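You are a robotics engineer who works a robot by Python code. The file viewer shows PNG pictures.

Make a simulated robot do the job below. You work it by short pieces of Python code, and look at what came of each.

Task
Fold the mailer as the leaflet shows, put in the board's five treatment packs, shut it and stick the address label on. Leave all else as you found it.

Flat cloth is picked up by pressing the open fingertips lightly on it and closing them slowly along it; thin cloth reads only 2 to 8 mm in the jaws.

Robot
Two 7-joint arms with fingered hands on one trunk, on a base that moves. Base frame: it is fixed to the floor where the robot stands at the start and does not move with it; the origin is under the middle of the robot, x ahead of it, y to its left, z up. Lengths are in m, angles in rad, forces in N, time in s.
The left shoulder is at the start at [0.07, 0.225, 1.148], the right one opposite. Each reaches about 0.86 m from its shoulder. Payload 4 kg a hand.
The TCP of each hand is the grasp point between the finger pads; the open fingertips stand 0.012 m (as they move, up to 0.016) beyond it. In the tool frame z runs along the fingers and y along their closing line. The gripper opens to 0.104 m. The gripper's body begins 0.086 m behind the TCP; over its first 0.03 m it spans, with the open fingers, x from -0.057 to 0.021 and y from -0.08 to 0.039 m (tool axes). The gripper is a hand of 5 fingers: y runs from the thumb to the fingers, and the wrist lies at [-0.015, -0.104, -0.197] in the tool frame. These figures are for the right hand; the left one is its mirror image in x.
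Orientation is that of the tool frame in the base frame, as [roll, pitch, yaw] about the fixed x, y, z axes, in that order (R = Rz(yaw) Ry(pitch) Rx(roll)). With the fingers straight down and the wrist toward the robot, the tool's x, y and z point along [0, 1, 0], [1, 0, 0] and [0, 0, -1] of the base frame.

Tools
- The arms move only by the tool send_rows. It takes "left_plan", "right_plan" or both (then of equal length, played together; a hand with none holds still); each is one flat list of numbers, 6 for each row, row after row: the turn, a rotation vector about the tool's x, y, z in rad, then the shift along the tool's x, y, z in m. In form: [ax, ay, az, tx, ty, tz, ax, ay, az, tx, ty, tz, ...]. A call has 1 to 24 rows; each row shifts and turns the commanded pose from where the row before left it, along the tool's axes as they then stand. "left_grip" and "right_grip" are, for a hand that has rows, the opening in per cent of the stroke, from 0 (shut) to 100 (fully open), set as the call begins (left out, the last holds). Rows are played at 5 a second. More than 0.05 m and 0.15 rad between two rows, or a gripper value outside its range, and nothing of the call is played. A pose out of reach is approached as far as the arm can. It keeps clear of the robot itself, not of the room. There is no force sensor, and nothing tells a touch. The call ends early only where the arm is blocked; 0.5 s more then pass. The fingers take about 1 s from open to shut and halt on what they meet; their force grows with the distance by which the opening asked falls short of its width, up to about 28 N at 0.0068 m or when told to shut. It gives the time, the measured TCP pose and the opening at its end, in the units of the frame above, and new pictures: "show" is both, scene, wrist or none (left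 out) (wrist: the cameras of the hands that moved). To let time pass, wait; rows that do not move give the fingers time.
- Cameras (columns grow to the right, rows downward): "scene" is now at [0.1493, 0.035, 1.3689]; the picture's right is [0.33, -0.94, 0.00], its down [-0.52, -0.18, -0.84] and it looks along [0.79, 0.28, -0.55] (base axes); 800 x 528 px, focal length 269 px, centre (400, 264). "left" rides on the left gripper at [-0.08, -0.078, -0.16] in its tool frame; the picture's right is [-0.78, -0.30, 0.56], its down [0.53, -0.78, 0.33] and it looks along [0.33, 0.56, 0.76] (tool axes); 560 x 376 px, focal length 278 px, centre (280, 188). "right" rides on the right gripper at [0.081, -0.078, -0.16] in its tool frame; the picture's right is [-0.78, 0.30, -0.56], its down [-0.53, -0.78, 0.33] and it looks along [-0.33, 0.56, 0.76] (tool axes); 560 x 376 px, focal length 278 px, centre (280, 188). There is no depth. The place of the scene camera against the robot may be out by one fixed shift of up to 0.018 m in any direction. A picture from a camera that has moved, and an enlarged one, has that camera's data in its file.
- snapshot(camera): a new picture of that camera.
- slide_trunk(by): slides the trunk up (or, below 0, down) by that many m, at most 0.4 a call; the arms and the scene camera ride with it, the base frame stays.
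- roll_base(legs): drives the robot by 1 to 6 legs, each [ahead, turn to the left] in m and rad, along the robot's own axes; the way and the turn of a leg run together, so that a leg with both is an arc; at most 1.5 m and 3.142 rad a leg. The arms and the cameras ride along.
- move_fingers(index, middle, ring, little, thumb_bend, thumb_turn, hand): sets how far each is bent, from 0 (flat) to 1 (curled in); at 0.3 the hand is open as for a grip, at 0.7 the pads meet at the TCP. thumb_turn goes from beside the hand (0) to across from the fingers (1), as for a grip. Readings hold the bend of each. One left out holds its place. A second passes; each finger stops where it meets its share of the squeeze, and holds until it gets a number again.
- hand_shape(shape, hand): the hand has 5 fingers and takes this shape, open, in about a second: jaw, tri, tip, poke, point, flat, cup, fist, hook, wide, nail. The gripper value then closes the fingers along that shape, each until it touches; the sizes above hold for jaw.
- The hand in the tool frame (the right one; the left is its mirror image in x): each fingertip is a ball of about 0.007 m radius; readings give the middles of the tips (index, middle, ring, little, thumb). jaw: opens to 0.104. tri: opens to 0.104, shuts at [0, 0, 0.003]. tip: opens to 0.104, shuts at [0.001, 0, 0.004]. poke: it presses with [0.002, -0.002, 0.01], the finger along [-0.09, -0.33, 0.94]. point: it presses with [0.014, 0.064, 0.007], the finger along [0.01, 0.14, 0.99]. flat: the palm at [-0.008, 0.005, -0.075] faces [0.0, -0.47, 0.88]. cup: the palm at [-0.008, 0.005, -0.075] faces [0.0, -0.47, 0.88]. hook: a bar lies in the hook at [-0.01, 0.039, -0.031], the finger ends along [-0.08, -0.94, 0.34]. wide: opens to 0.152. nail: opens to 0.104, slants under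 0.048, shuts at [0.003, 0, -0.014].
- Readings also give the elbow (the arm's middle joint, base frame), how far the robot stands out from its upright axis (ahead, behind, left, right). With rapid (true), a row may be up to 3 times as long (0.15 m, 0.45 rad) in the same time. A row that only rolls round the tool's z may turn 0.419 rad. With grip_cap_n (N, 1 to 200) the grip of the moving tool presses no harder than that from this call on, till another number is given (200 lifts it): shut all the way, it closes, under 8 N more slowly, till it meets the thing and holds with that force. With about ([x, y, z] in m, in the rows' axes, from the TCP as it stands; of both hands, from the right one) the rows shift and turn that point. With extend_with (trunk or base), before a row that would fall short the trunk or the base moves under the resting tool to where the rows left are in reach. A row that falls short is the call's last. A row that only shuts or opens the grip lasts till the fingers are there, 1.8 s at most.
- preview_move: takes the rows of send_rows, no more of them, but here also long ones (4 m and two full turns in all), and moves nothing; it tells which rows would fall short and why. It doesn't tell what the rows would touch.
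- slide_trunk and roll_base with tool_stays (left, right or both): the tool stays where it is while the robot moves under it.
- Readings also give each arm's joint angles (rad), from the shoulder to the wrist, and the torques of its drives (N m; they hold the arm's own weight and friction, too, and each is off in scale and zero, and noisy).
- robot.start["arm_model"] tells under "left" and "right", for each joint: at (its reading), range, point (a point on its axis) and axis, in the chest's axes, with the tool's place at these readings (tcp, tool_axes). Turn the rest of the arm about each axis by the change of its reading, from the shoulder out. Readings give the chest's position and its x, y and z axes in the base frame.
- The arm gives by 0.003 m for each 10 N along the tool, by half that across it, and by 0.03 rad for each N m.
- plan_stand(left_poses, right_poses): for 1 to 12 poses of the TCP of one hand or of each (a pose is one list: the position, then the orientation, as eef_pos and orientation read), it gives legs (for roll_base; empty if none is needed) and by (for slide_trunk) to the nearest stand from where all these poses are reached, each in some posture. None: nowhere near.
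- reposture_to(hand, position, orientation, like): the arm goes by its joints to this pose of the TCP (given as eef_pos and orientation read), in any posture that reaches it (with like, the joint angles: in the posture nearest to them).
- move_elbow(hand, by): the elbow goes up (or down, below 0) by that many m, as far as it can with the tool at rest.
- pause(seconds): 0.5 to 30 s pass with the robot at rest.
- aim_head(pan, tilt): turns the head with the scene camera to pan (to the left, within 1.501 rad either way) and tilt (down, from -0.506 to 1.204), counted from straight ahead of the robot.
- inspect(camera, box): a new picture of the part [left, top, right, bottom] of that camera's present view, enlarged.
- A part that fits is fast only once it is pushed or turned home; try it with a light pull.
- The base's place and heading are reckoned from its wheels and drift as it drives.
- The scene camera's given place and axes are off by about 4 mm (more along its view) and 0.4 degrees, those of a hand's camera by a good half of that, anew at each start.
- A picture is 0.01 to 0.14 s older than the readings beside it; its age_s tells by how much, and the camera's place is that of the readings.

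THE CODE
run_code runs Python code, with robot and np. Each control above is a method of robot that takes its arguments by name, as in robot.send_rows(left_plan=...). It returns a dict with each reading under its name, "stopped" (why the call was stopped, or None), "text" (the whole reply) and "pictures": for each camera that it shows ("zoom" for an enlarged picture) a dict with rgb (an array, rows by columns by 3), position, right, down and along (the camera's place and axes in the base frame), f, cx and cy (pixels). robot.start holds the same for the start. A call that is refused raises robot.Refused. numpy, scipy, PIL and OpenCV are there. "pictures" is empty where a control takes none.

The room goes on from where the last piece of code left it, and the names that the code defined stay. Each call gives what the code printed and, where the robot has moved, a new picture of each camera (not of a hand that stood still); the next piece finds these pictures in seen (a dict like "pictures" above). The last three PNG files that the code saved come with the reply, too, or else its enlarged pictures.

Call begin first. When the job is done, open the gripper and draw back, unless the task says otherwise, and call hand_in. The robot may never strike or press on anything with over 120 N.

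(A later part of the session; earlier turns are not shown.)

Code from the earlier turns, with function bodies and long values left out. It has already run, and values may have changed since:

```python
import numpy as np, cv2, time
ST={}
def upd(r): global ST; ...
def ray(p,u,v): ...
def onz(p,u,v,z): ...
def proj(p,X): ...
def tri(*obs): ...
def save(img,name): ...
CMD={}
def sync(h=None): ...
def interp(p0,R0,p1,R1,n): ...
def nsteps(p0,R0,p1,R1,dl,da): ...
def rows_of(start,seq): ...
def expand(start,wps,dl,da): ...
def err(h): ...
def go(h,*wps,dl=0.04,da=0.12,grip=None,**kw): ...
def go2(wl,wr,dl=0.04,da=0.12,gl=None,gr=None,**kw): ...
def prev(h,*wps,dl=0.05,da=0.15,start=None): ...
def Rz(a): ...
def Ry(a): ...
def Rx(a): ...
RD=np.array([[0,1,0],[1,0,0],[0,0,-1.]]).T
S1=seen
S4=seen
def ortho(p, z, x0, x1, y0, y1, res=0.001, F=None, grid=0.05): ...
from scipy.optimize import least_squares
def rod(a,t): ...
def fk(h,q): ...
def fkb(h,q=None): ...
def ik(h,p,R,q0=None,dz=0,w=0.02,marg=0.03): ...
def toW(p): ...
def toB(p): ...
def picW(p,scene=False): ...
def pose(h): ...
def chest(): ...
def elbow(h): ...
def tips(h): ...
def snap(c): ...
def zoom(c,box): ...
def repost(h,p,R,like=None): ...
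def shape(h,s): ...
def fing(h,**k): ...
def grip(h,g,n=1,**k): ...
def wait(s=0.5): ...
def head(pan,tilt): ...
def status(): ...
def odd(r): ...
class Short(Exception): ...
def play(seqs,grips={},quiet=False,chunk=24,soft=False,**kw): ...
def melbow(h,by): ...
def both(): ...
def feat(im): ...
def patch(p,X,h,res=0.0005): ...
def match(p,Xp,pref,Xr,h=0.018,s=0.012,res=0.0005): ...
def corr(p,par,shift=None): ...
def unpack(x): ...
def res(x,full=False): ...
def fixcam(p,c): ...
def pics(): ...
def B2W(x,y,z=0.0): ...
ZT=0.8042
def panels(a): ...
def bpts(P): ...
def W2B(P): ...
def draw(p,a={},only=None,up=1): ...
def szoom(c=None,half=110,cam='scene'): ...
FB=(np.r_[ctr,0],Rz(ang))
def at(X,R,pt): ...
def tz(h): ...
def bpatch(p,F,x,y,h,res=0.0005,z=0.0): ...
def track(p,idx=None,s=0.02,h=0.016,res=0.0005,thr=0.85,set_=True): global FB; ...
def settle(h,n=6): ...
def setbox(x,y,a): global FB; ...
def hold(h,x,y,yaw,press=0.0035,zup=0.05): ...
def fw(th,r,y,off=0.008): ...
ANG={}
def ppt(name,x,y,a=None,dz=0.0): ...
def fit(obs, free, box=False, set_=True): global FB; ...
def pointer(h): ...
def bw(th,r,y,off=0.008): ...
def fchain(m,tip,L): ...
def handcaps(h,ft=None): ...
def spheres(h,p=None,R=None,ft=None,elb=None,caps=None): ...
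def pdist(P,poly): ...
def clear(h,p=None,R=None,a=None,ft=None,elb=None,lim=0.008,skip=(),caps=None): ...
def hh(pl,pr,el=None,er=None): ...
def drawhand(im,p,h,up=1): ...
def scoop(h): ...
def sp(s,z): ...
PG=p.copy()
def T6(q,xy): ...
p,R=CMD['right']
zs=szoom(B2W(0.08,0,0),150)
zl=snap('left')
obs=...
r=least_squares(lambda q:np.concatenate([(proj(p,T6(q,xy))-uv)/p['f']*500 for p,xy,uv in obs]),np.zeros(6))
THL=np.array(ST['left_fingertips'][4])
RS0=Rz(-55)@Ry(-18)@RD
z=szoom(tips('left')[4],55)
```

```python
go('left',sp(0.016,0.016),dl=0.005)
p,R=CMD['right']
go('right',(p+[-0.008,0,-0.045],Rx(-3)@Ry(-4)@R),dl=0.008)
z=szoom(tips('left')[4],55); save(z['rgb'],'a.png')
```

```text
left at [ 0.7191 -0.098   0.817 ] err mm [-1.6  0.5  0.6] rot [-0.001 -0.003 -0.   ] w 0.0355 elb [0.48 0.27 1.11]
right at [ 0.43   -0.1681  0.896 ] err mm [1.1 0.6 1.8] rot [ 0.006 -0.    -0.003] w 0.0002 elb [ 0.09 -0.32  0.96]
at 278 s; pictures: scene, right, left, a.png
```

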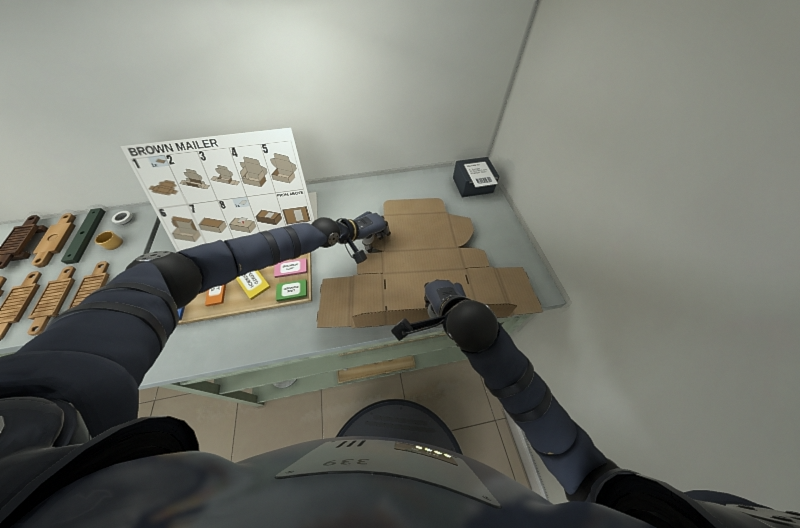

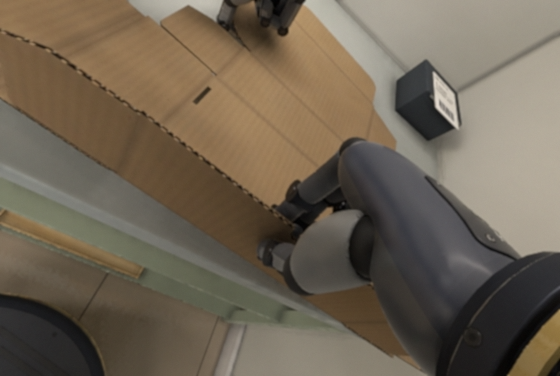

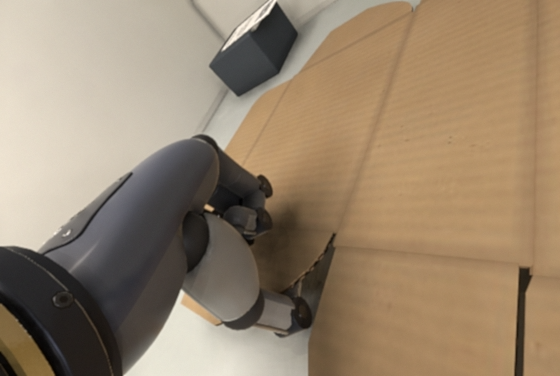

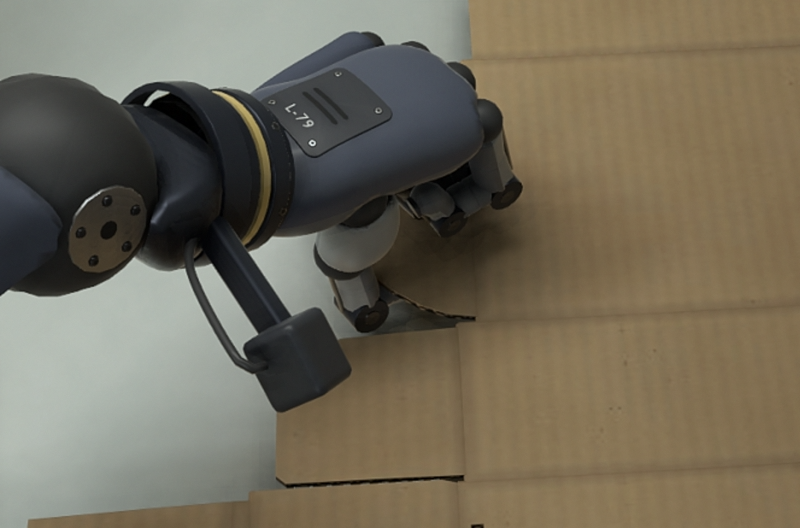

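```python
p,R=CMD['right']
go('right',(PG+[0,0,0.002],None),dl=0.008)
grip('right',55,n=4)
p,R=CMD['right']; go('right',(p+[0,0,0.075],None),dl=0.025); sync('right')
z=szoom(B2W(0.08,0,0),150); track(z,idx=[0,1,2,14,15,16,17,18,19],thr=0.8); save(draw(z,dict(ANG,B=12),up=1.5),'a.png')
```

```text
right at [ 0.4255 -0.168   0.8505] err mm [ 0.6  0.7 -0.7] rot [-0.001 -0.     0.004] w 0.0002 elb [ 0.06 -0.33  0.96]
right at [ 0.4253 -0.1681  0.8507] err mm [ 0.5  0.7 -0.5] rot [-0.002  0.001  0.004] w 0.0554 elb [ 0.06 -0.33  0.96]
right at [ 0.4257 -0.1685  0.9269] err mm [0.8 0.2 0.7] rot [0.001 0.002 0.004] w 0.0554 elb [ 0.1  -0.32  0.96]
box [ 0.5029 -0.1794 -7.4135] n 5 inl 1 med 5.62
at 282 s; pictures: scene, right, a.png
```

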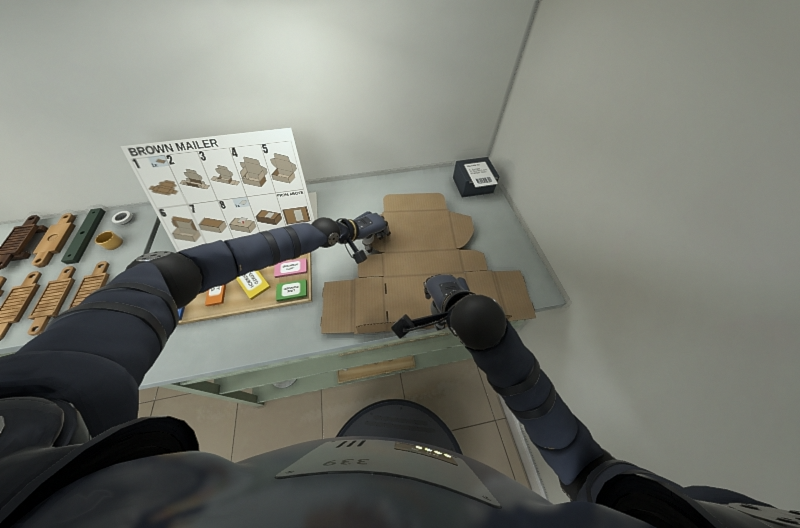

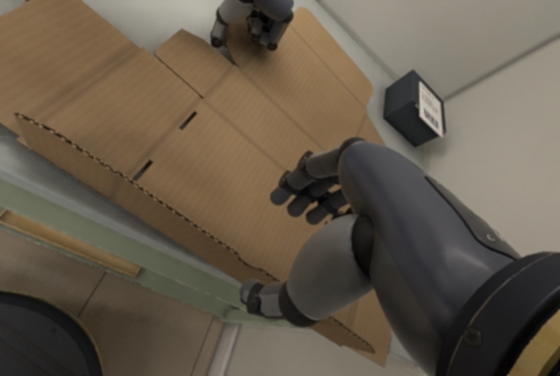

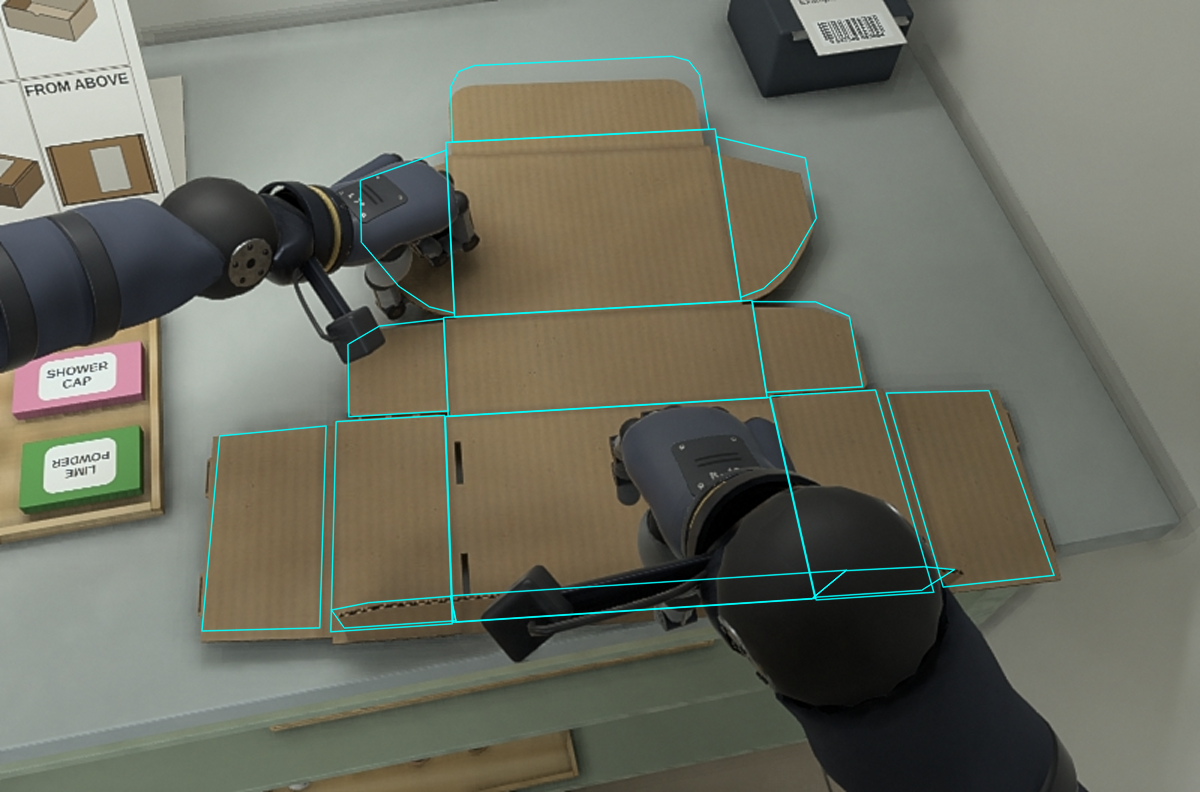

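```python
setbox(0.499,-0.181,-7.0)
go('right',(B2W(-0.01,-0.005,0.12),FB[1]@Rz(20)@RD))
hold('right',-0.005,-0.005,20,press=0.006,zup=0.07)
z=szoom(B2W(0.08,0,0),150); track(z,idx=[0,1,2,14,15,16,17,18,19],thr=0.8); ANG['B']=12; save(draw(z,ANG,up=1.5),'a.png')
t=W2B(tips('left')[4]); print(t, np.hypot(t[0]-0.075,t[2]))
R0=CMD['left'][1]
def lp(th,k,r=0.112,y=None):
    return at(bw(th,r,t[1] if y is None else y),FB[1]@Ry(-k*(th-12))@FB[1].T@R0,THL)
for k in (0.7,0.9):
  for th in (12,30,45,60,75):
    q=ik('left',*lp(th,k)); print(k,th,q[0].round(2),round(q[1],4),clear('left',*lp(th,k),a=dict(ANG,B=th,Wl=8),elb=q[3][3],skip=('th2/Wl',)),hh(lp(th,k),pose('right'),q[3][3],elbow('right')),clear('right',a=dict(ANG,B=th),skip=('base','table')))
```

```text
right at [ 0.4882 -0.1855  0.9252] err mm [-0.3 -0.8  1. ] rot [ 0.    -0.001 -0.011] w 0.0554 elb [ 0.15 -0.35  0.98]
right at [ 0.493  -0.1856  0.815 ] err mm [-0.4 -0.3  6.1] rot [ 0.002 -0.009 -0.003] w 0.0567 elb [ 0.11 -0.35  0.97]
tips [ 0.7  0.4  3.4 16.5  0.9]
box [ 0.4957 -0.1819 -6.653 ] n 7 inl 6 med 0.42
[0.1896 0.1361 0.0162] 0.11575661789986025
0.7 12 [ 0.91  0.56 -1.46  1.2   1.28 -0.19 -0.18] 0.0 {'mid1/L': 7, 'mid1/Wl': 6, 'mid2/Wl': 7, 'mid3/Wl': 8, 'rng1/Wl': 5, 'rng2/Wl': 6, 'rng3/Wl': 7, 'th1/Wl': 3, 'th1/table': 6} (131, 'cam', 'idx1') {}
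0.7 30 [ 0.59  0.57 -0.99  1.43  0.68 -0.31 -0.05] 0.0 {'mid1/L': 4, 'mid2/L': 5, 'mid1/Wl': 2, 'mid2/Wl': 3, 'mid3/Wl': 6, 'rng1/Wl': 0, 'rng2/Wl': 1, 'rng3/Wl': 4, 'lit1/Wl': 7, 'lit2/Wl': 8, 'th1/Wl': 2} (125, 'cam', 'palm') {}
0.7 45 [ 0.37  0.52 -0.73  1.6   0.47 -0.33 -0.17] 0.0 {'idx1/L': 7, 'idx2/L': 8, 'mid1/L': 1, 'mid2/L': 2, 'idx1/Wl': 7, 'mid1/Wl': -1, 'mid2/Wl': 0, 'mid3/Wl': 4, 'rng1/Wl': -4, 'rng2/Wl': -3, 'rng3/Wl': 2, 'lit1/Wl': 2, 'lit2/Wl': 3, 'lit3/Wl': 5, 'th1/Wl': 2} (112, 'cam', 'cam') {}
0.7 60 [ 0.17  0.43 -0.55  1.72  0.39 -0.28 -0.4 ] 0.0 {'idx1/L': 5, 'idx2/L': 6, 'mid1/L': -1, 'mid2/L': 0, 'idx1/Wl': 5, 'idx2/Wl': 6, 'mid1/Wl': -4, 'mid2/Wl': -3, 'mid3/Wl': 2, 'rng1/Wl': -7, 'rng2/Wl': -6, 'rng3/Wl': -1, 'lit1/Wl': -2, 'lit2/Wl': -1, 'lit3/Wl': 1, 'th1/Wl': 1} (98, 'cam', 'cam') {}
0.7 75 [ 0.79  0.78 -1.6   1.81  2.05  0.72 -1.63] 0.0 {'idx1/L': 2, 'idx2/L': 3, 'mid1/L': -3, 'mid2/L': -2, 'idx1/Wl': 3, 'idx2/Wl': 4, 'idx3/Wl': 7, 'mid1/Wl': -7, 'mid2/Wl': -6, 'mid3/Wl': -1, 'rng1/Wl': -7, 'rng2/Wl': -8, 'rng3/Wl': -4, 'lit1/Wl': -7, 'lit2/Wl': -6, 'lit3/Wl': -3, 'th1/Wl': 1} (93, 'cam', 'cam') {}
0.9 12 [ 0.91  0.56 -1.46  1.2   1.28 -0.19 -0.18] 0.0 {'mid1/L': 7, 'mid1/Wl': 6, 'mid2/Wl': 7, 'mid3/Wl': 8, 'rng1/Wl': 5, 'rng2/Wl': 6, 'rng3/Wl': 7, 'th1/Wl': 3, 'th1/table': 6} (131, 'cam', 'idx1') {}
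0.9 30 [ 0.52  0.55 -0.9   1.45  0.62 -0.29 -0.11] 0.0 {'mid1/L': 6, 'mid2/L': 7, 'mid1/Wl': 4, 'mid2/Wl': 5, 'mid3/Wl': 7, 'rng1/Wl': 3, 'rng2/Wl': 4, 'rng3/Wl': 6, 'th1/Wl': 3} (122, 'cam', 'palm') {}
0.9 45 [ 0.28  0.46 -0.63  1.6   0.46 -0.25 -0.35] 0.0 {'mid1/L': 6, 'mid2/L': 7, 'mid1/Wl': 4, 'mid2/Wl': 5, 'mid3/Wl': 7, 'rng1/Wl': 2, 'rng2/Wl': 3, 'rng3/Wl': 6, 'th1/Wl': 3} (112, 'cam', 'cam') {}
0.9 60 [ 0.79  0.74 -1.57  1.69  2.01  0.64 -1.55] 0.0 {'mid1/L': 5, 'mid2/L': 6, 'mid1/Wl': 3, 'mid2/Wl': 4, 'mid3/Wl': 6, 'rng1/Wl': 1, 'rng2/Wl': 2, 'rng3/Wl': 5, 'th1/Wl': 3} (108, 'cam', 'cam') {}
0.9 75 [ 0.41  0.7  -1.18  1.73  1.57  0.58 -1.6 ] 0.0 {'mid1/L': 4, 'mid2/L': 5, 'cam/EFl': -9, 'mid1/Wl': 2, 'mid2/Wl': 3, 'mid3/Wl': 6, 'rng1/Wl': 0, 'rng2/Wl': 1, 'rng3/Wl': 4, 'lit1/Wl': 7, 'lit2/Wl': 7, 'th1/Wl': 3} (96, 'palm', 'palm') {}
at 286 s; pictures: scene, right, a.png
```

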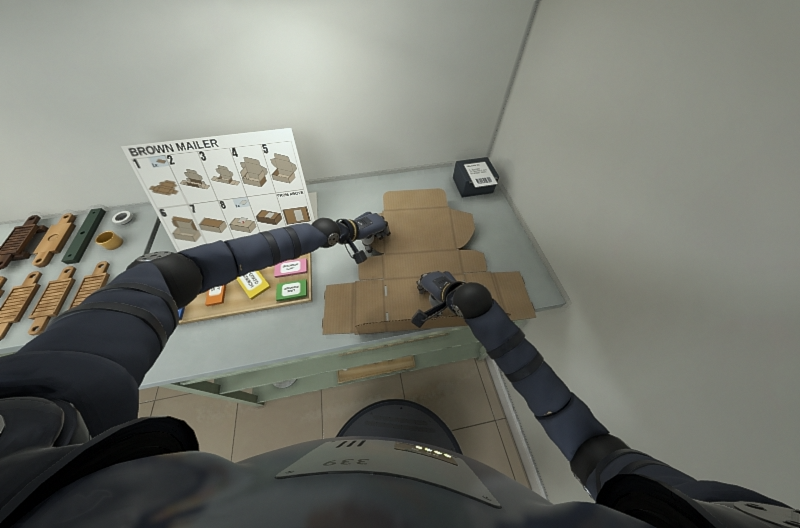

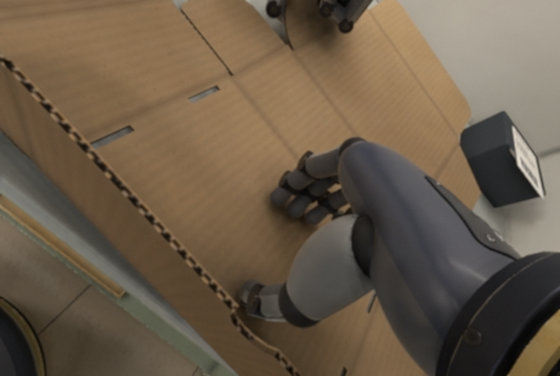

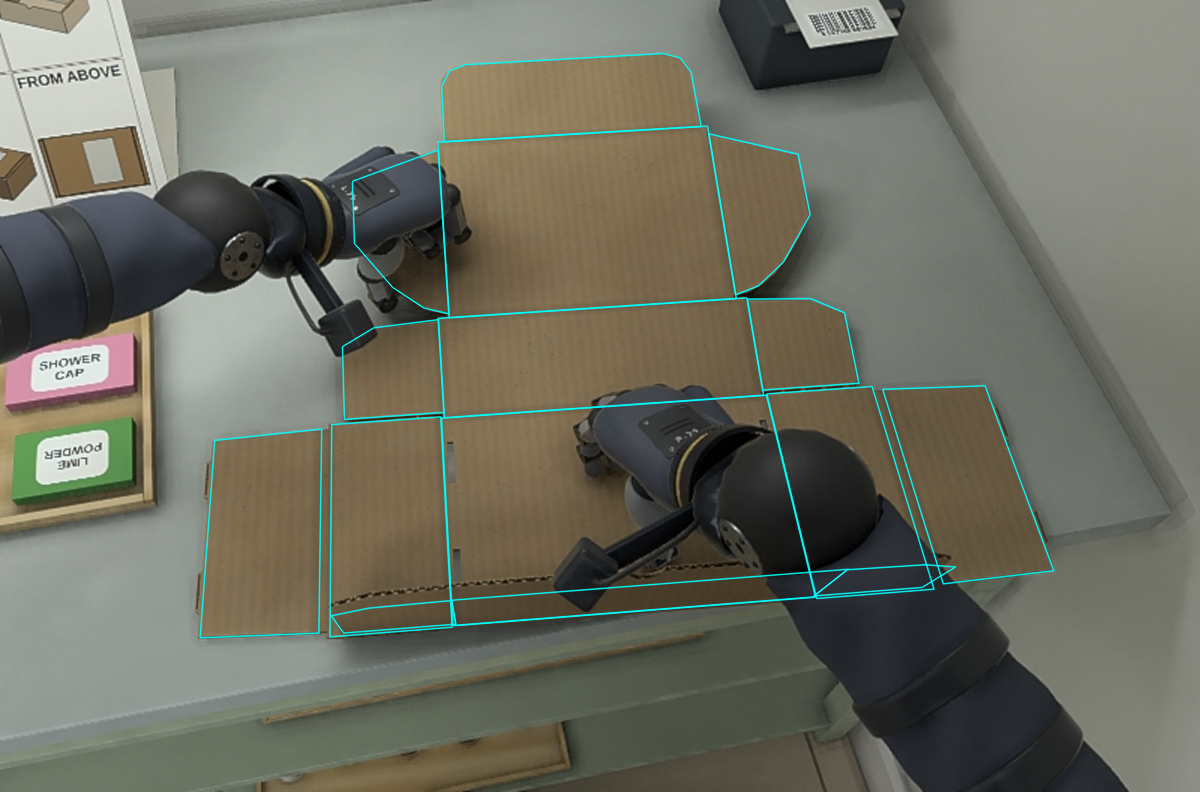

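```python
ANG['F']=89
go('left',*[lp(th,0.9,r=0.1145) for th in range(15,46,5)],dl=0.011,da=0.09)
print(ST['left_joint angles'],W2B(tips('left')[4]))
z=szoom(B2W(0.08,0,0.05),150); track(z,idx=[0,1,2,14,15,16,17,18,19],thr=0.8); ANG['B']=45; save(draw(z,ANG,up=1.5),'a.png')
```

```text
left at [ 0.6882 -0.0962  0.8862] err mm [-1.5 -1.3  0.1] rot [-0.008 -0.007  0.002] w 0.0367 elb [0.37 0.3  1.01]
[0.342, 0.522, -0.75, 1.602, 0.169, -0.222, 0.033] [0.16   0.1351 0.0724]
box [ 0.4956 -0.1821 -6.4767] n 6 inl 4 med 0.58
at 289 s; pictures: scene, left, a.png
```

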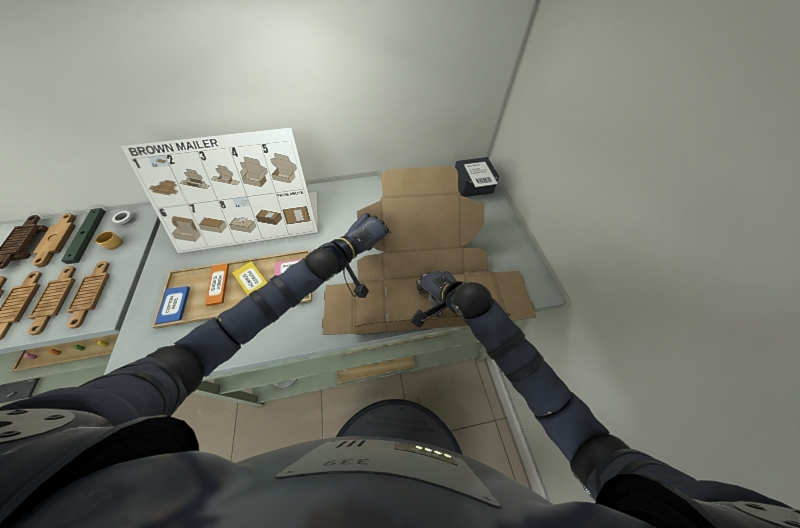

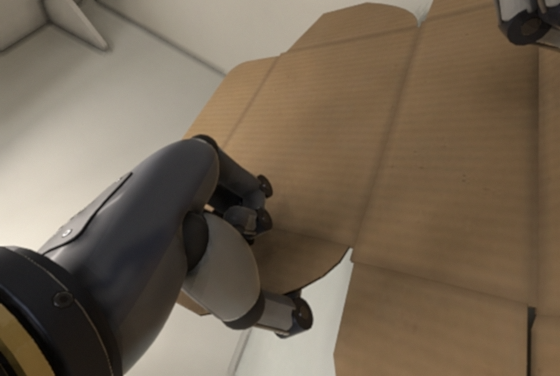

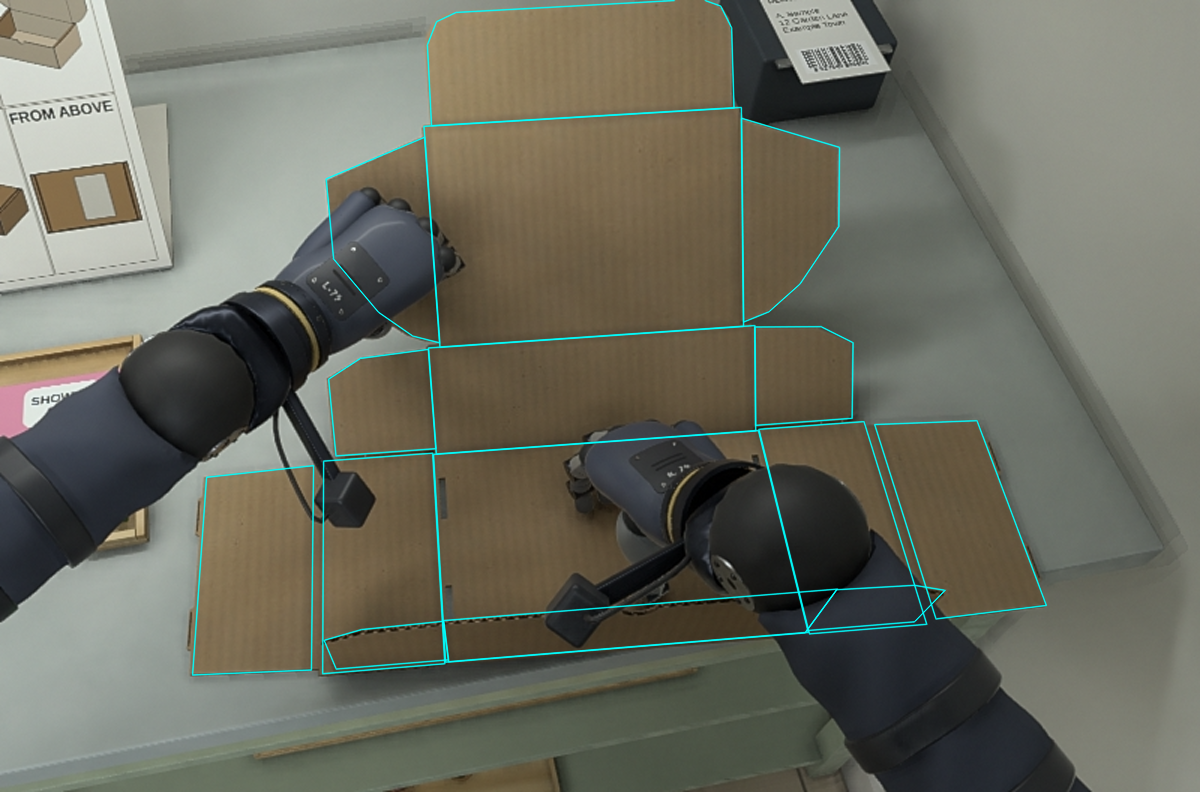

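```python
def lp2(th):
    rot=0.9*(min(th,45)-12)+0.7*max(th-45,0)
    return at(bw(th,0.1145,t[1]),FB[1]@Ry(-rot)@FB[1].T@R0,THL)
for th in (60,66,72,76):
    print(th,clear('left',*lp2(th),a=dict(ANG,B=th),skip=('th2/Wl',),lim=0.015),clear('right',a=dict(ANG,B=th),skip=('base','table')))
go('left',*[lp2(th) for th in (50,55,60,64,68,72)],dl=0.011,da=0.09)
print(ST['left_joint angles'],W2B(tips('left')[4]))
z=szoom(B2W(0.08,0,0.08),160); track(z,idx=[0,1,2,14,15,16,17,18,19],thr=0.8); ANG['B']=72; save(draw(z,ANG,up=1.5),'a.png')
```

```text
60 {'idx1/L': 8, 'idx2/L': 9, 'mid1/L': 3, 'mid2/L': 4, 'rng1/L': 13, 'rng2/L': 14, 'idx1/Wl': 9, 'idx2/Wl': 10, 'idx3/Wl': 13, 'mid1/Wl': 2, 'mid2/Wl': 3, 'mid3/Wl': 9, 'rng1/Wl': 2, 'rng2/Wl': 3, 'rng3/Wl': 9, 'lit1/Wl': 9, 'lit2/Wl': 10, 'lit3/Wl': 13, 'th1/Wl': 1} {}
66 {'idx1/L': 7, 'idx2/L': 8, 'mid1/L': 2, 'mid2/L': 3, 'rng1/L': 13, 'rng2/L': 14, 'idx1/Wl': 8, 'idx2/Wl': 9, 'idx3/Wl': 13, 'mid1/Wl': 0, 'mid2/Wl': 1, 'mid3/Wl': 8, 'rng1/Wl': 0, 'rng2/Wl': 1, 'rng3/Wl': 8, 'lit1/Wl': 7, 'lit2/Wl': 8, 'lit3/Wl': 12, 'th1/Wl': 1} {}
72 {'idx1/L': 6, 'idx2/L': 7, 'mid1/L': 1, 'mid2/L': 2, 'rng1/L': 12, 'rng2/L': 13, 'cam/EFl': 6, 'idx1/Wl': 7, 'idx2/Wl': 8, 'idx3/Wl': 12, 'mid1/Wl': -1, 'mid2/Wl': 0, 'mid3/Wl': 7, 'rng1/Wl': -2, 'rng2/Wl': -1, 'rng3/Wl': 6, 'lit1/Wl': 6, 'lit2/Wl': 7, 'lit3/Wl': 10, 'th1/Wl': 1} {}
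76 {'idx1/L': 6, 'idx2/L': 7, 'mid1/L': 0, 'mid2/L': 1, 'rng1/L': 12, 'rng2/L': 13, 'cam/EFl': -1, 'idx1/Wl': 6, 'idx2/Wl': 7, 'idx3/Wl': 12, 'mid1/Wl': -2, 'mid2/Wl': -1, 'mid3/Wl': 7, 'rng1/Wl': -3, 'rng2/Wl': -2, 'rng3/Wl': 6, 'lit1/Wl': 4, 'lit2/Wl': 5, 'lit3/Wl': 9, 'th1/Wl': 1} {}
left at [ 0.6416 -0.09    0.9225] err mm [-0.7 -0.8 -1.1] rot [-0.007 -0.007 -0.001] w 0.0368 elb [0.28 0.29 0.97]
[0.031, 0.389, -0.51, 1.768, -0.154, -0.033, -0.136] [0.1174 0.1353 0.1024]
box [ 0.4956 -0.1819 -6.5941] n 5 inl 3 med 0.67
at 292 s; pictures: scene, left, a.png
```

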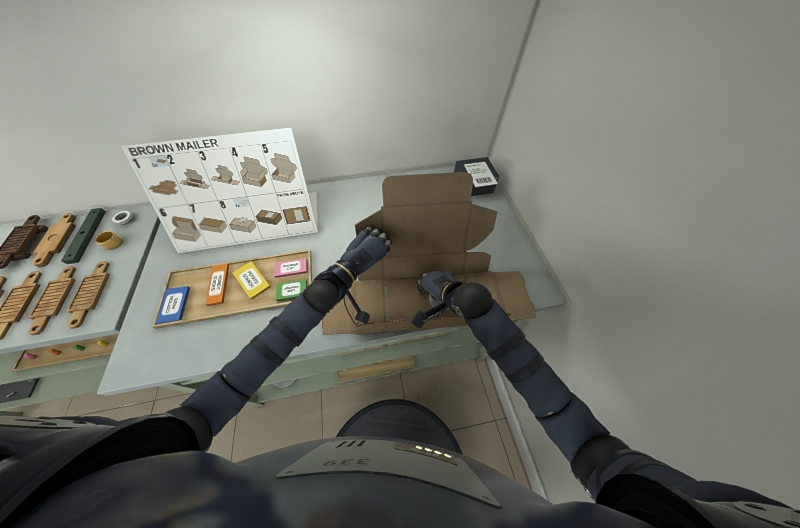

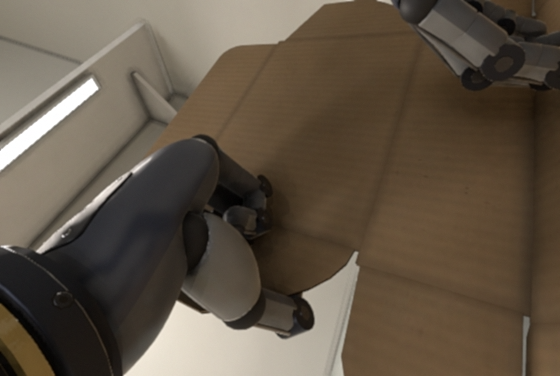

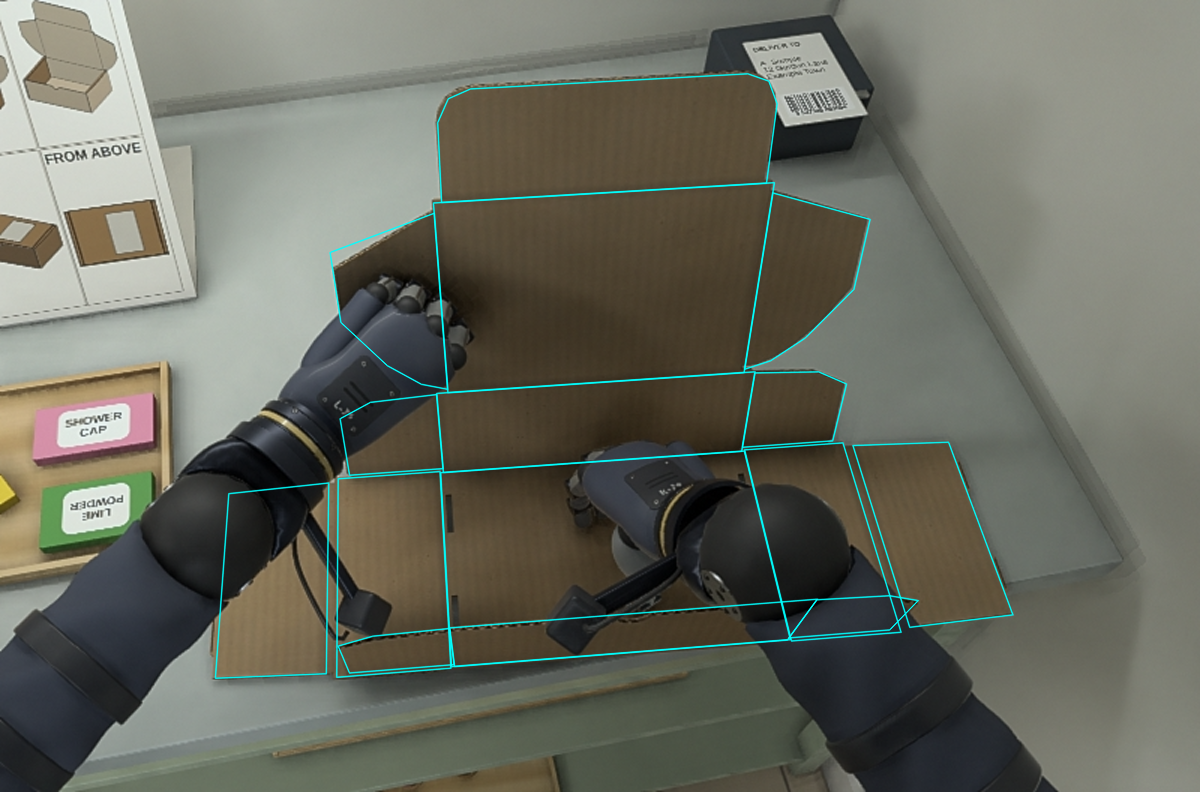

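```python
go('left',*[lp2(th) for th in (66,60,54,48,43,38)],dl=0.011,da=0.09)
z=szoom(B2W(0.08,0,0.05),160); ANG['B']=38; save(draw(z,ANG,up=1.5),'a.png')
p,R=CMD['left']
dv=FB[1]@Ry(-38)@np.array([-0.25,0.97,0.0])
go('left',(p+dv*0.03,None),(p+dv*0.09+[0,0,0.005],None),dl=0.008)
wait(1)
z=szoom(B2W(0.08,0,0.05),160); save(draw(z,ANG,up=1.5),'b.png')
```

```text
left at [ 0.6968 -0.0963  0.8738] err mm [-1.9 -0.5  1.1] rot [-0.001 -0.001  0.002] w 0.0357 elb [0.39 0.31 1.03]
left at [ 0.6885 -0.0074  0.8657] err mm [-2.5 -0.4  1.9] rot [-0.001 -0.001  0.002] w 0.0357 elb [0.38 0.37 1.06]
at 299 s; pictures: scene, left, a.png, b.png
```

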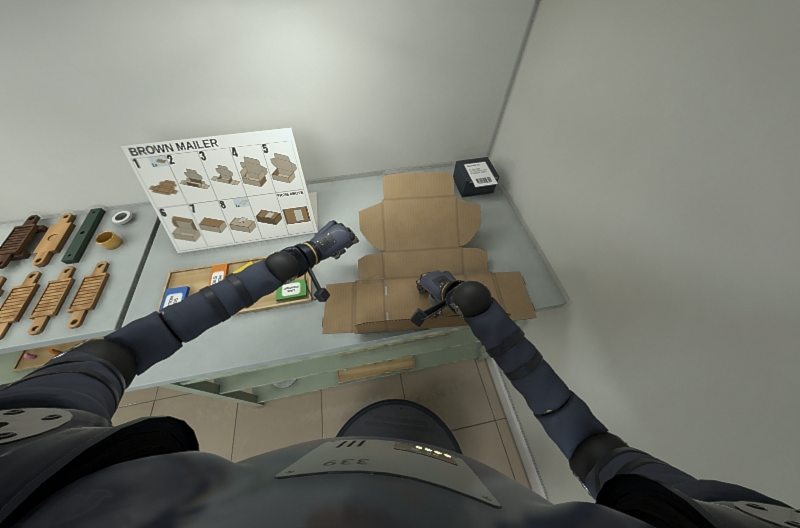

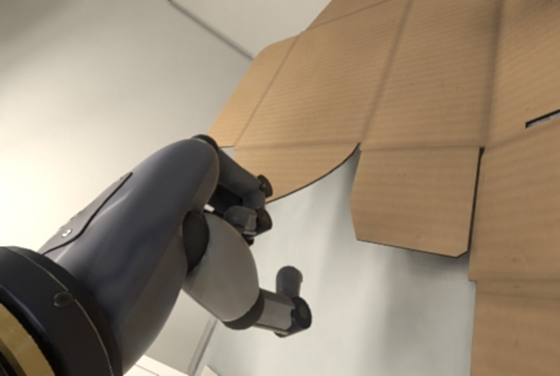

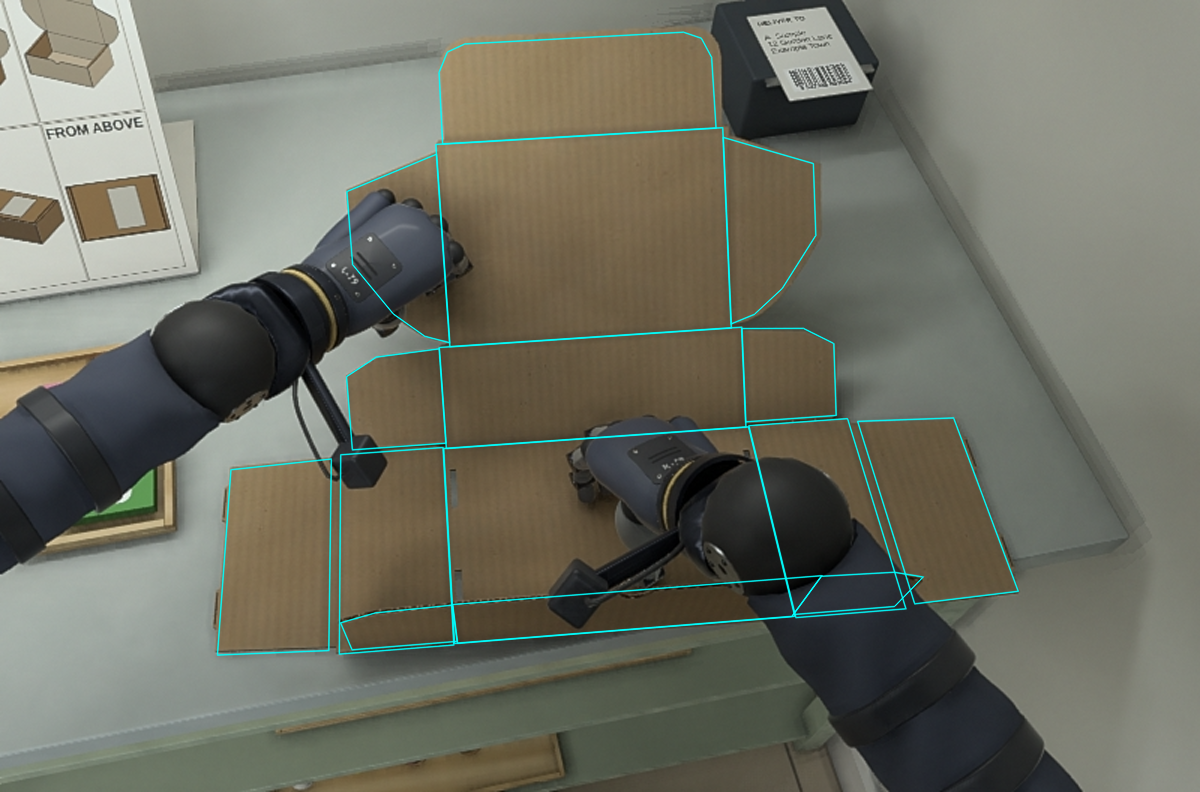

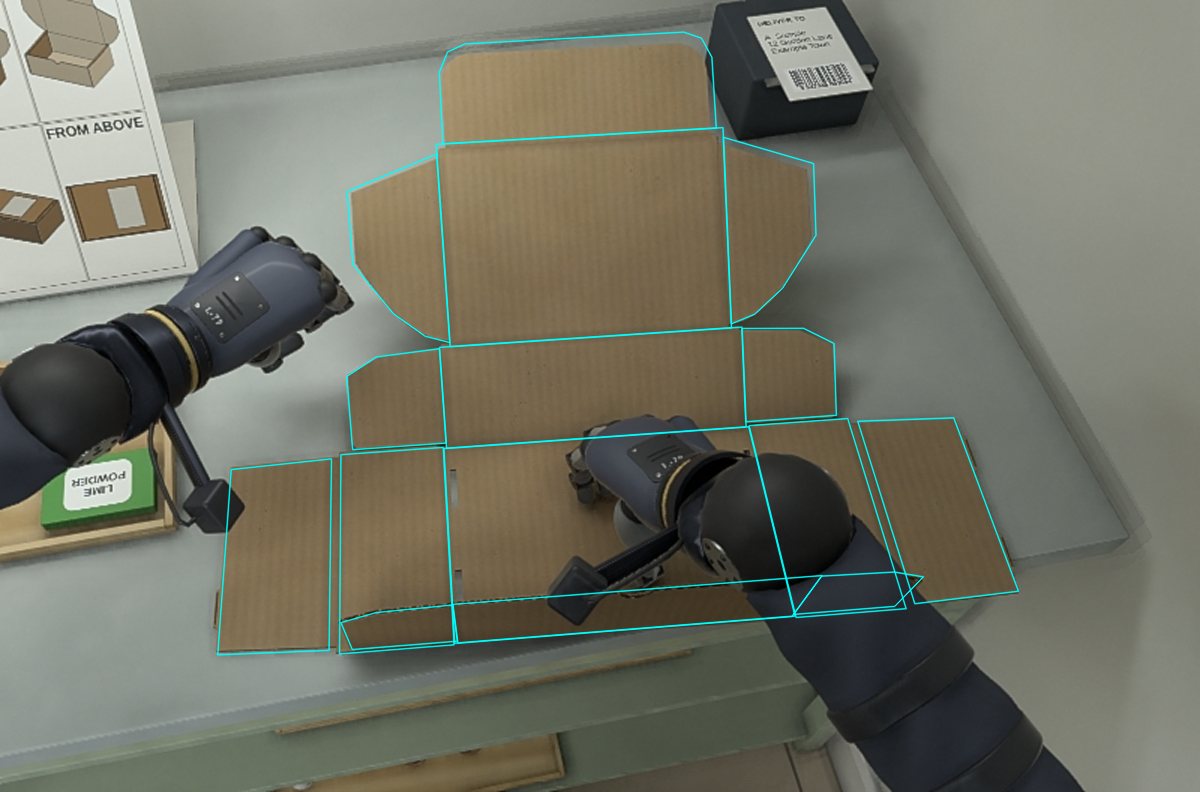

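```python
ANG['B']=34
p,R=CMD['left']
go('left',(B2W(0.15,0.29,0.12),FB[1]@Rz(-80)@RD))
PL=pointer('left'); sync('left')
capsL=handcaps('left')
def mincl(h,p,R,a,caps,contact=(),elb=None):
    P,r,N=spheres(h,p,R,None,elb,caps);N=np.array(N);best=(9,'')
    for n,poly in panels(a)[0].items():
        d=pdist(P,bpts(poly))-r
        for cn,pn in contact:
            if pn==n: d[N==cn]=9
        i=d.argmin()
        if d[i]<best[0]: best=(d[i],N[i]+'/'+n)
    d=np.hypot(np.maximum(0.421-P[:,0],0),np.maximum(P[:,2]-(ZT-0.0024),0))-r;i=d.argmin()
    if d[i]<best[0]: best=(d[i],N[i]+'/table')
    return best
def HR(yaw,pitch,roll): return FB[1]@Rz(yaw)@Ry(-pitch)@Rx(roll)@RD
ct=[('idx3','B'),('idx3','L'),('idx3','Wl'),('idx3','EBl')]
for th in (34,60,90,115,138):
    out=[]
    for yaw in (-95,-110,-125):
      for pitch in (0,15,30):
        for roll in (-20,0,20):
            R=HR(yaw,pitch,roll);P_=at(bw(th,0.085,0.085),R,PL)
            m=mincl('left',*P_,dict(ANG,B=th),capsL,ct); out.append((round(m[0]*1000,1),yaw,pitch,roll,m[1],P_))
    out.sort(key=lambda x:-x[0])
    print(th)
    for o in out[:6]:
        q=ik('left',*o[5]); print('   ',o[:5],round(q[1],4),q[0].round(2))
```

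```text
left at [0.6754 0.0899 0.9267] err mm [-2.5  0.9  2.5] rot [ 0.004 -0.006  0.001] w 0.0357 elb [0.51 0.34 1.33]
[0.0, 1.0, 1.0, 1.0, 0.99, 0.87] [[-0.0125, 0.0956, -0.0252], [0.0095, -0.0063, -0.0578], [0.0253, -0.0104, -0.0628], [0.0375, -0.01, -0.0674], [-0.0185, 0.0306, -0.0274]]
34
    (np.float64(-3.3), -125, 15, -20, 'idx1/L') 0.0541 [ 1.16  0.07 -2.2   0.13 -0.29  1.5   1.1 ]
    (np.float64(-6.4), -110, 15, -20, 'idx1/Wl') 0.0342 [ 1.12  0.13 -2.24  0.13 -0.1   1.46  1.23]
    (np.float64(-8.1), -110, 0, 20, 'mid1/Wl') 0.0 [ 1.39  0.49 -2.2   1.04 -0.29  0.58  0.99]
    (np.float64(-8.2), -95, 0, 20, 'rng1/Wl') 0.0 [ 1.45  0.59 -2.27  1.33 -0.4   0.23  1.29]
    (np.float64(-8.3), -125, 0, 20, 'rng1/Wl') 0.0001 [ 1.32  0.3  -2.22  0.63 -0.2   0.97  0.76]
    (np.float64(-8.4), -95, 0, 0, 'palm/Wl') 0.0 [ 1.44  0.43 -2.35  1.   -0.2   0.69  1.4 ]
60
    (np.float64(6.7), -125, 30, -20, 'idx2/L') 0.055 [ 1.11  0.1  -2.09  0.13 -0.21  1.63  1.05]
    (np.float64(4.7), -110, 30, -20, 'idx2/L') 0.0338 [ 1.07  0.15 -2.21  0.13  0.07  1.58  1.13]
    (np.float64(3.8), -125, 15, -20, 'idx2/L') 0.0386 [ 1.18  0.07 -2.25  0.13 -0.24  1.6   1.13]
    (np.float64(2.8), -125, 30, 0, 'idx2/L') 0.0325 [ 1.08  0.14 -2.06  0.13 -0.08  1.54  0.86]
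    (np.float64(2.3), -110, 15, -20, 'idx2/L') 0.0183 [ 1.15  0.12 -2.32  0.13 -0.03  1.56  1.25]
    (np.float64(2.1), -95, 30, -20, 'idx2/L') 0.0108 [ 1.01  0.19 -2.13  0.13  0.15  1.53  1.2 ]
90
    (np.float64(12.4), -125, 30, -20, 'idx2/L') 0.0358 [ 1.1   0.09 -2.15  0.13 -0.15  1.72  1.06]
    (np.float64(10.8), -125, 15, -20, 'idx2/L') 0.0193 [ 1.18  0.06 -2.28  0.13 -0.2   1.69  1.15]
    (np.float64(8.8), -125, 0, -20, 'idx2/L') 0.0037 [ 1.25  0.   -2.41  0.14 -0.26  1.66  1.27]
    (np.float64(8.4), -125, 30, 0, 'idx2/L') 0.0132 [ 1.08  0.13 -2.15  0.13  0.01  1.63  0.86]
    (np.float64(7.9), -110, 0, -20, 'idx2/L') 0.0001 [ 1.45  0.27 -2.42  0.77 -0.19  1.24  1.48]
    (np.float64(7.8), -110, 15, -20, 'th1/EBl') 0.0003 [ 1.2   0.18 -2.3   0.33 -0.05  1.54  1.28]
115
    (np.float64(14.5), -125, 15, -20, 'idx2/L') 0.0055 [ 1.15  0.04 -2.37  0.14 -0.11  1.72  1.15]
    (np.float64(13.6), -125, 0, -20, 'idx2/L') 0.0001 [ 1.42  0.16 -2.44  0.67 -0.25  1.38  1.34]
    (np.float64(12.8), -110, 0, -20, 'idx2/L') 0.0 [ 1.51  0.34 -2.44  1.03 -0.22  1.08  1.51]
    (np.float64(11.2), -125, 15, 0, 'idx2/L') 0.0001 [ 1.34  0.37 -2.25  0.84 -0.15  1.17  0.98]
    (np.float64(10.2), -125, 0, 0, 'idx2/L') 0.0 [ 1.55  0.38 -2.38  1.13 -0.32  0.91  1.19]
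    (np.float64(9.8), -95, 0, -20, 'th2/Wl') 0.0 [ 1.58  0.49 -2.46  1.31 -0.18  0.78  1.64]
138
    (np.float64(15.8), -125, 0, -20, 'idx2/L') 0.0 [ 1.44  0.2  -2.45  0.85 -0.27  1.24  1.36]
    (np.float64(13.8), -125, 0, 0, 'idx2/L') 0.0 [ 1.54  0.41 -2.39  1.25 -0.35  0.81  1.21]
    (np.float64(11.2), -110, 0, -20, 'th1/EBl') 0.0 [ 1.51  0.37 -2.45  1.15 -0.23  0.97  1.51]
    (np.float64(10.3), -125, 0, 20, 'idx2/L') 0.0 [ 1.51  0.62 -2.27  1.51 -0.47  0.47  1.01]
    (np.float64(9.5), -95, 0, -20, 'th2/EBl') 0.0 [ 1.56  0.51 -2.47  1.41 -0.19  0.68  1.63]
    (np.float64(7.9), -95, 0, 0, 'th2/EBl') 0.0 [ 1.65  0.6  -2.51  1.69 -0.33  0.24  1.54]
at 306 s; pictures: scene, left
```

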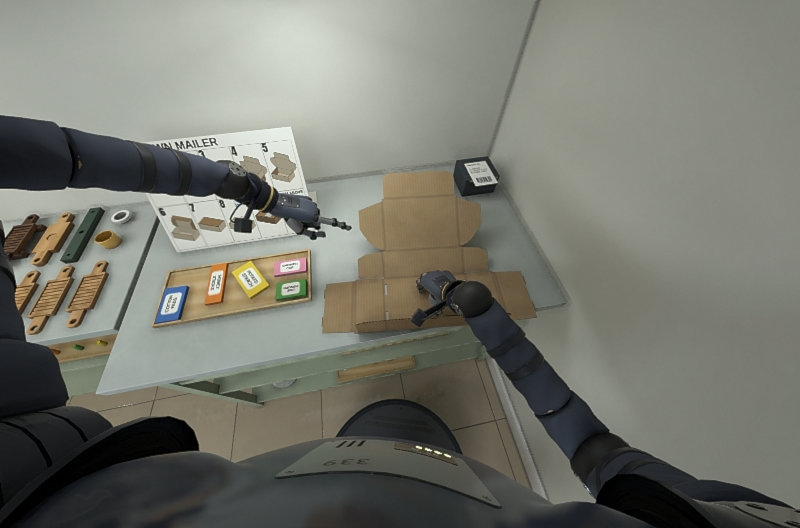

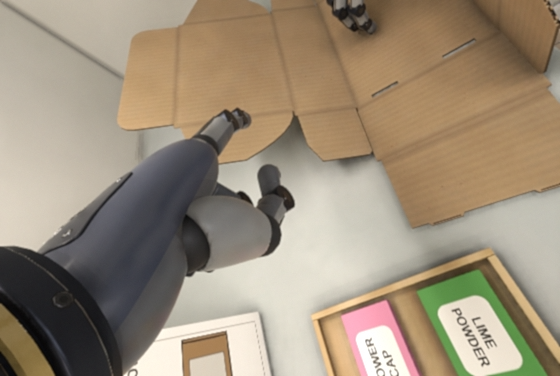

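```python
melbow('left',-0.2)
a=fixcam(picW(S4['scene'],True),'scene'); b=snap('scene'); c=fixcam(picW(S1['scene'],True),'scene')
print(tri((a,302.5,163),(b,291,128),(c,302.5,180.7)),tri((a,152,177),(b,121.5,146),(c,185.6,187)))
LEAF=np.array([[0.80,0.10,0.80],[0.80,0.525,0.80],[0.90,0.525,1.05],[0.90,0.10,1.05]])
def mincl2(h,p,R,a,caps,contact=(),elb=None):
    m=mincl(h,p,R,a,caps,contact,elb)
    P,r,N=spheres(h,p,R,None,elb,caps)
    for nm,poly,ex in (('leaf',LEAF,0.012),('board',np.array([[0.562,0.125,0.83],[0.735,0.125,0.83],[0.735,0.525,0.83],[0.562,0.525,0.83]]),0.005)):
        d=pdist(P,poly)-r-ex;i=d.argmin()
        if d[i]<m[0]: m=(d[i],N[i]+'/'+nm)
    return m
ct=[('idx3','B'),('idx3','L'),('idx3','Wl'),('idx3','EBl'),('idx2','L'),('idx2','Wl'),('idx2','B')]
for th,off in ((34,0.008),(34,0.02),(50,0.008),(70,0.008),(90,0.008),(115,0.008),(138,0.008)):
    out=[]
    for yaw in (-80,-90,-100):
      for pitch in (0,12,24,36):
        for roll in (-60,-40,-20,0):
            R=HR(yaw,pitch,roll);P_=at(bw(th,0.09,0.095,off),R,PL)
            m=mincl2('left',*P_,dict(ANG,B=th),capsL,ct); out.append((round(float(m[0])*1000,1),yaw,pitch,roll,m[1],P_))
    out.sort(key=lambda x:-x[0])
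    print(th,off)
    for o in out[:4]:
        q=ik('left',*o[5]); print('   ',o[:5],round(q[1],4),q[0].round(2))
```

```text
left elbow [0.4396 0.3824 1.131 ] [0.737, 0.895, -0.806, 1.51, -1.569, 1.15, 2.244] {}
(array([0.9428, 0.0993, 1.0576]), [0.0014, 0.0013, 0.0024]) (array([0.9443, 0.5122, 1.058 ]), [0.0013, 0.0013, 0.0007])
34 0.008
    (3.5, -100, 0, -60, 'lit1/table') 0.0617 [ 1.07  0.14 -1.08  0.13 -1.36  1.74  1.89]
    (-1.3, -80, 24, 0, 'th1/table') 0.0 [ 0.5   0.47 -0.61  0.99 -1.32  0.96  1.57]
    (-3.1, -90, 24, 0, 'idx1/Wl') 0.0001 [ 0.68  0.37 -0.62  0.67 -1.3   1.19  1.36]
    (-4.0, -80, 0, 0, 'th2/EBl') 0.0 [ 0.71  0.61 -0.92  1.28 -1.73  0.98  2.23]
34 0.02
    (1.3, -100, 0, -40, 'wrist/leaf') 0.0396 [ 1.08  0.13 -0.96  0.13 -1.53  1.59  1.69]
    (-2.4, -90, 12, -20, 'palm/Wl') 0.0081 [ 0.98  0.18 -0.78  0.13 -1.43  1.42  1.46]
    (-6.2, -80, 12, -40, 'rng1/table') 0.0194 [ 0.95  0.2  -0.83  0.13 -1.29  1.51  1.7 ]
    (-6.2, -80, 12, 0, 'idx1/Wl') 0.0 [ 0.6   0.54 -0.78  1.1  -1.5   0.91  1.86]
50 0.008
    (6.8, -100, 0, -60, 'wrist/leaf') 0.0519 [ 1.09  0.14 -1.1   0.13 -1.32  1.8   1.91]
    (4.1, -100, 0, -40, 'idx1/Wl') 0.0253 [ 1.1   0.13 -0.98  0.13 -1.5   1.68  1.72]
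    (3.6, -100, 12, -60, 'wrist/leaf') 0.0624 [ 1.04  0.16 -1.05  0.13 -1.26  1.8   1.77]
    (0.7, -80, 0, -60, 'wrist/leaf') 0.02 [ 0.99  0.19 -0.82  0.13 -1.37  1.74  2.08]
70 0.008
    (12.2, -100, 0, -40, 'th2/Wl') 0.0114 [ 1.1   0.12 -0.91  0.13 -1.56  1.76  1.75]
    (10.5, -80, 0, -60, 'th2/Wl') 0.0053 [ 0.99  0.18 -0.75  0.13 -1.43  1.82  2.1 ]
    (9.4, -90, 0, -40, 'th2/Wl') 0.0001 [ 0.98  0.26 -0.87  0.43 -1.47  1.7   1.99]
    (9.1, -100, 0, -60, 'wrist/leaf') 0.0377 [ 1.08  0.13 -1.07  0.13 -1.34  1.87  1.93]
90 0.008
    (15.7, -100, 0, -60, 'th2/Wl') 0.0229 [ 1.06  0.12 -0.97  0.13 -1.44  1.94  1.94]
    (14.7, -100, 0, -40, 'th2/Wl') 0.0001 [ 1.01  0.22 -0.91  0.41 -1.51  1.8   1.9 ]
    (14.3, -100, 0, -20, 'th2/Wl') 0.0 [ 0.87  0.49 -0.95  1.03 -1.49  1.5   2.02]
    (9.4, -90, 0, -20, 'th2/Wl') 0.0 [ 0.78  0.59 -0.92  1.24 -1.49  1.36  2.22]
115 0.008
    (18.7, -100, 0, -60, 'th2/Wl') 0.007 [ 1.01  0.1  -0.89  0.13 -1.51  1.97  1.94]
    (17.2, -100, 0, -40, 'th2/Wl') 0.0 [ 0.86  0.38 -0.95  0.82 -1.41  1.72  2.1 ]
    (15.5, -100, 0, -20, 'th2/EBl') 0.0 [ 0.78  0.57 -0.96  1.24 -1.48  1.44  2.11]
    (12.6, -100, 0, 0, 'th2/EBl') 0.0 [ 0.69  0.72 -0.95  1.56 -1.65  1.15  2.1 ]
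138 0.008
    (14.5, -100, 0, -40, 'th2/EBl') 0.0 [ 0.78  0.44 -0.97  0.97 -1.39  1.65  2.14]
    (13.1, -100, 0, -20, 'th2/EBl') 0.0 [ 0.71  0.61 -0.97  1.35 -1.5   1.37  2.14]
    (11.3, -100, 0, 0, 'th2/EBl') 0.0 [ 0.62  0.75 -0.96  1.64 -1.69  1.09  2.13]
    (9.1, -90, 0, -20, 'th2/Wl') 0.0 [ 0.62  0.7  -0.95  1.5  -1.52  1.23  2.32]
at 309 s; pictures: scene
```

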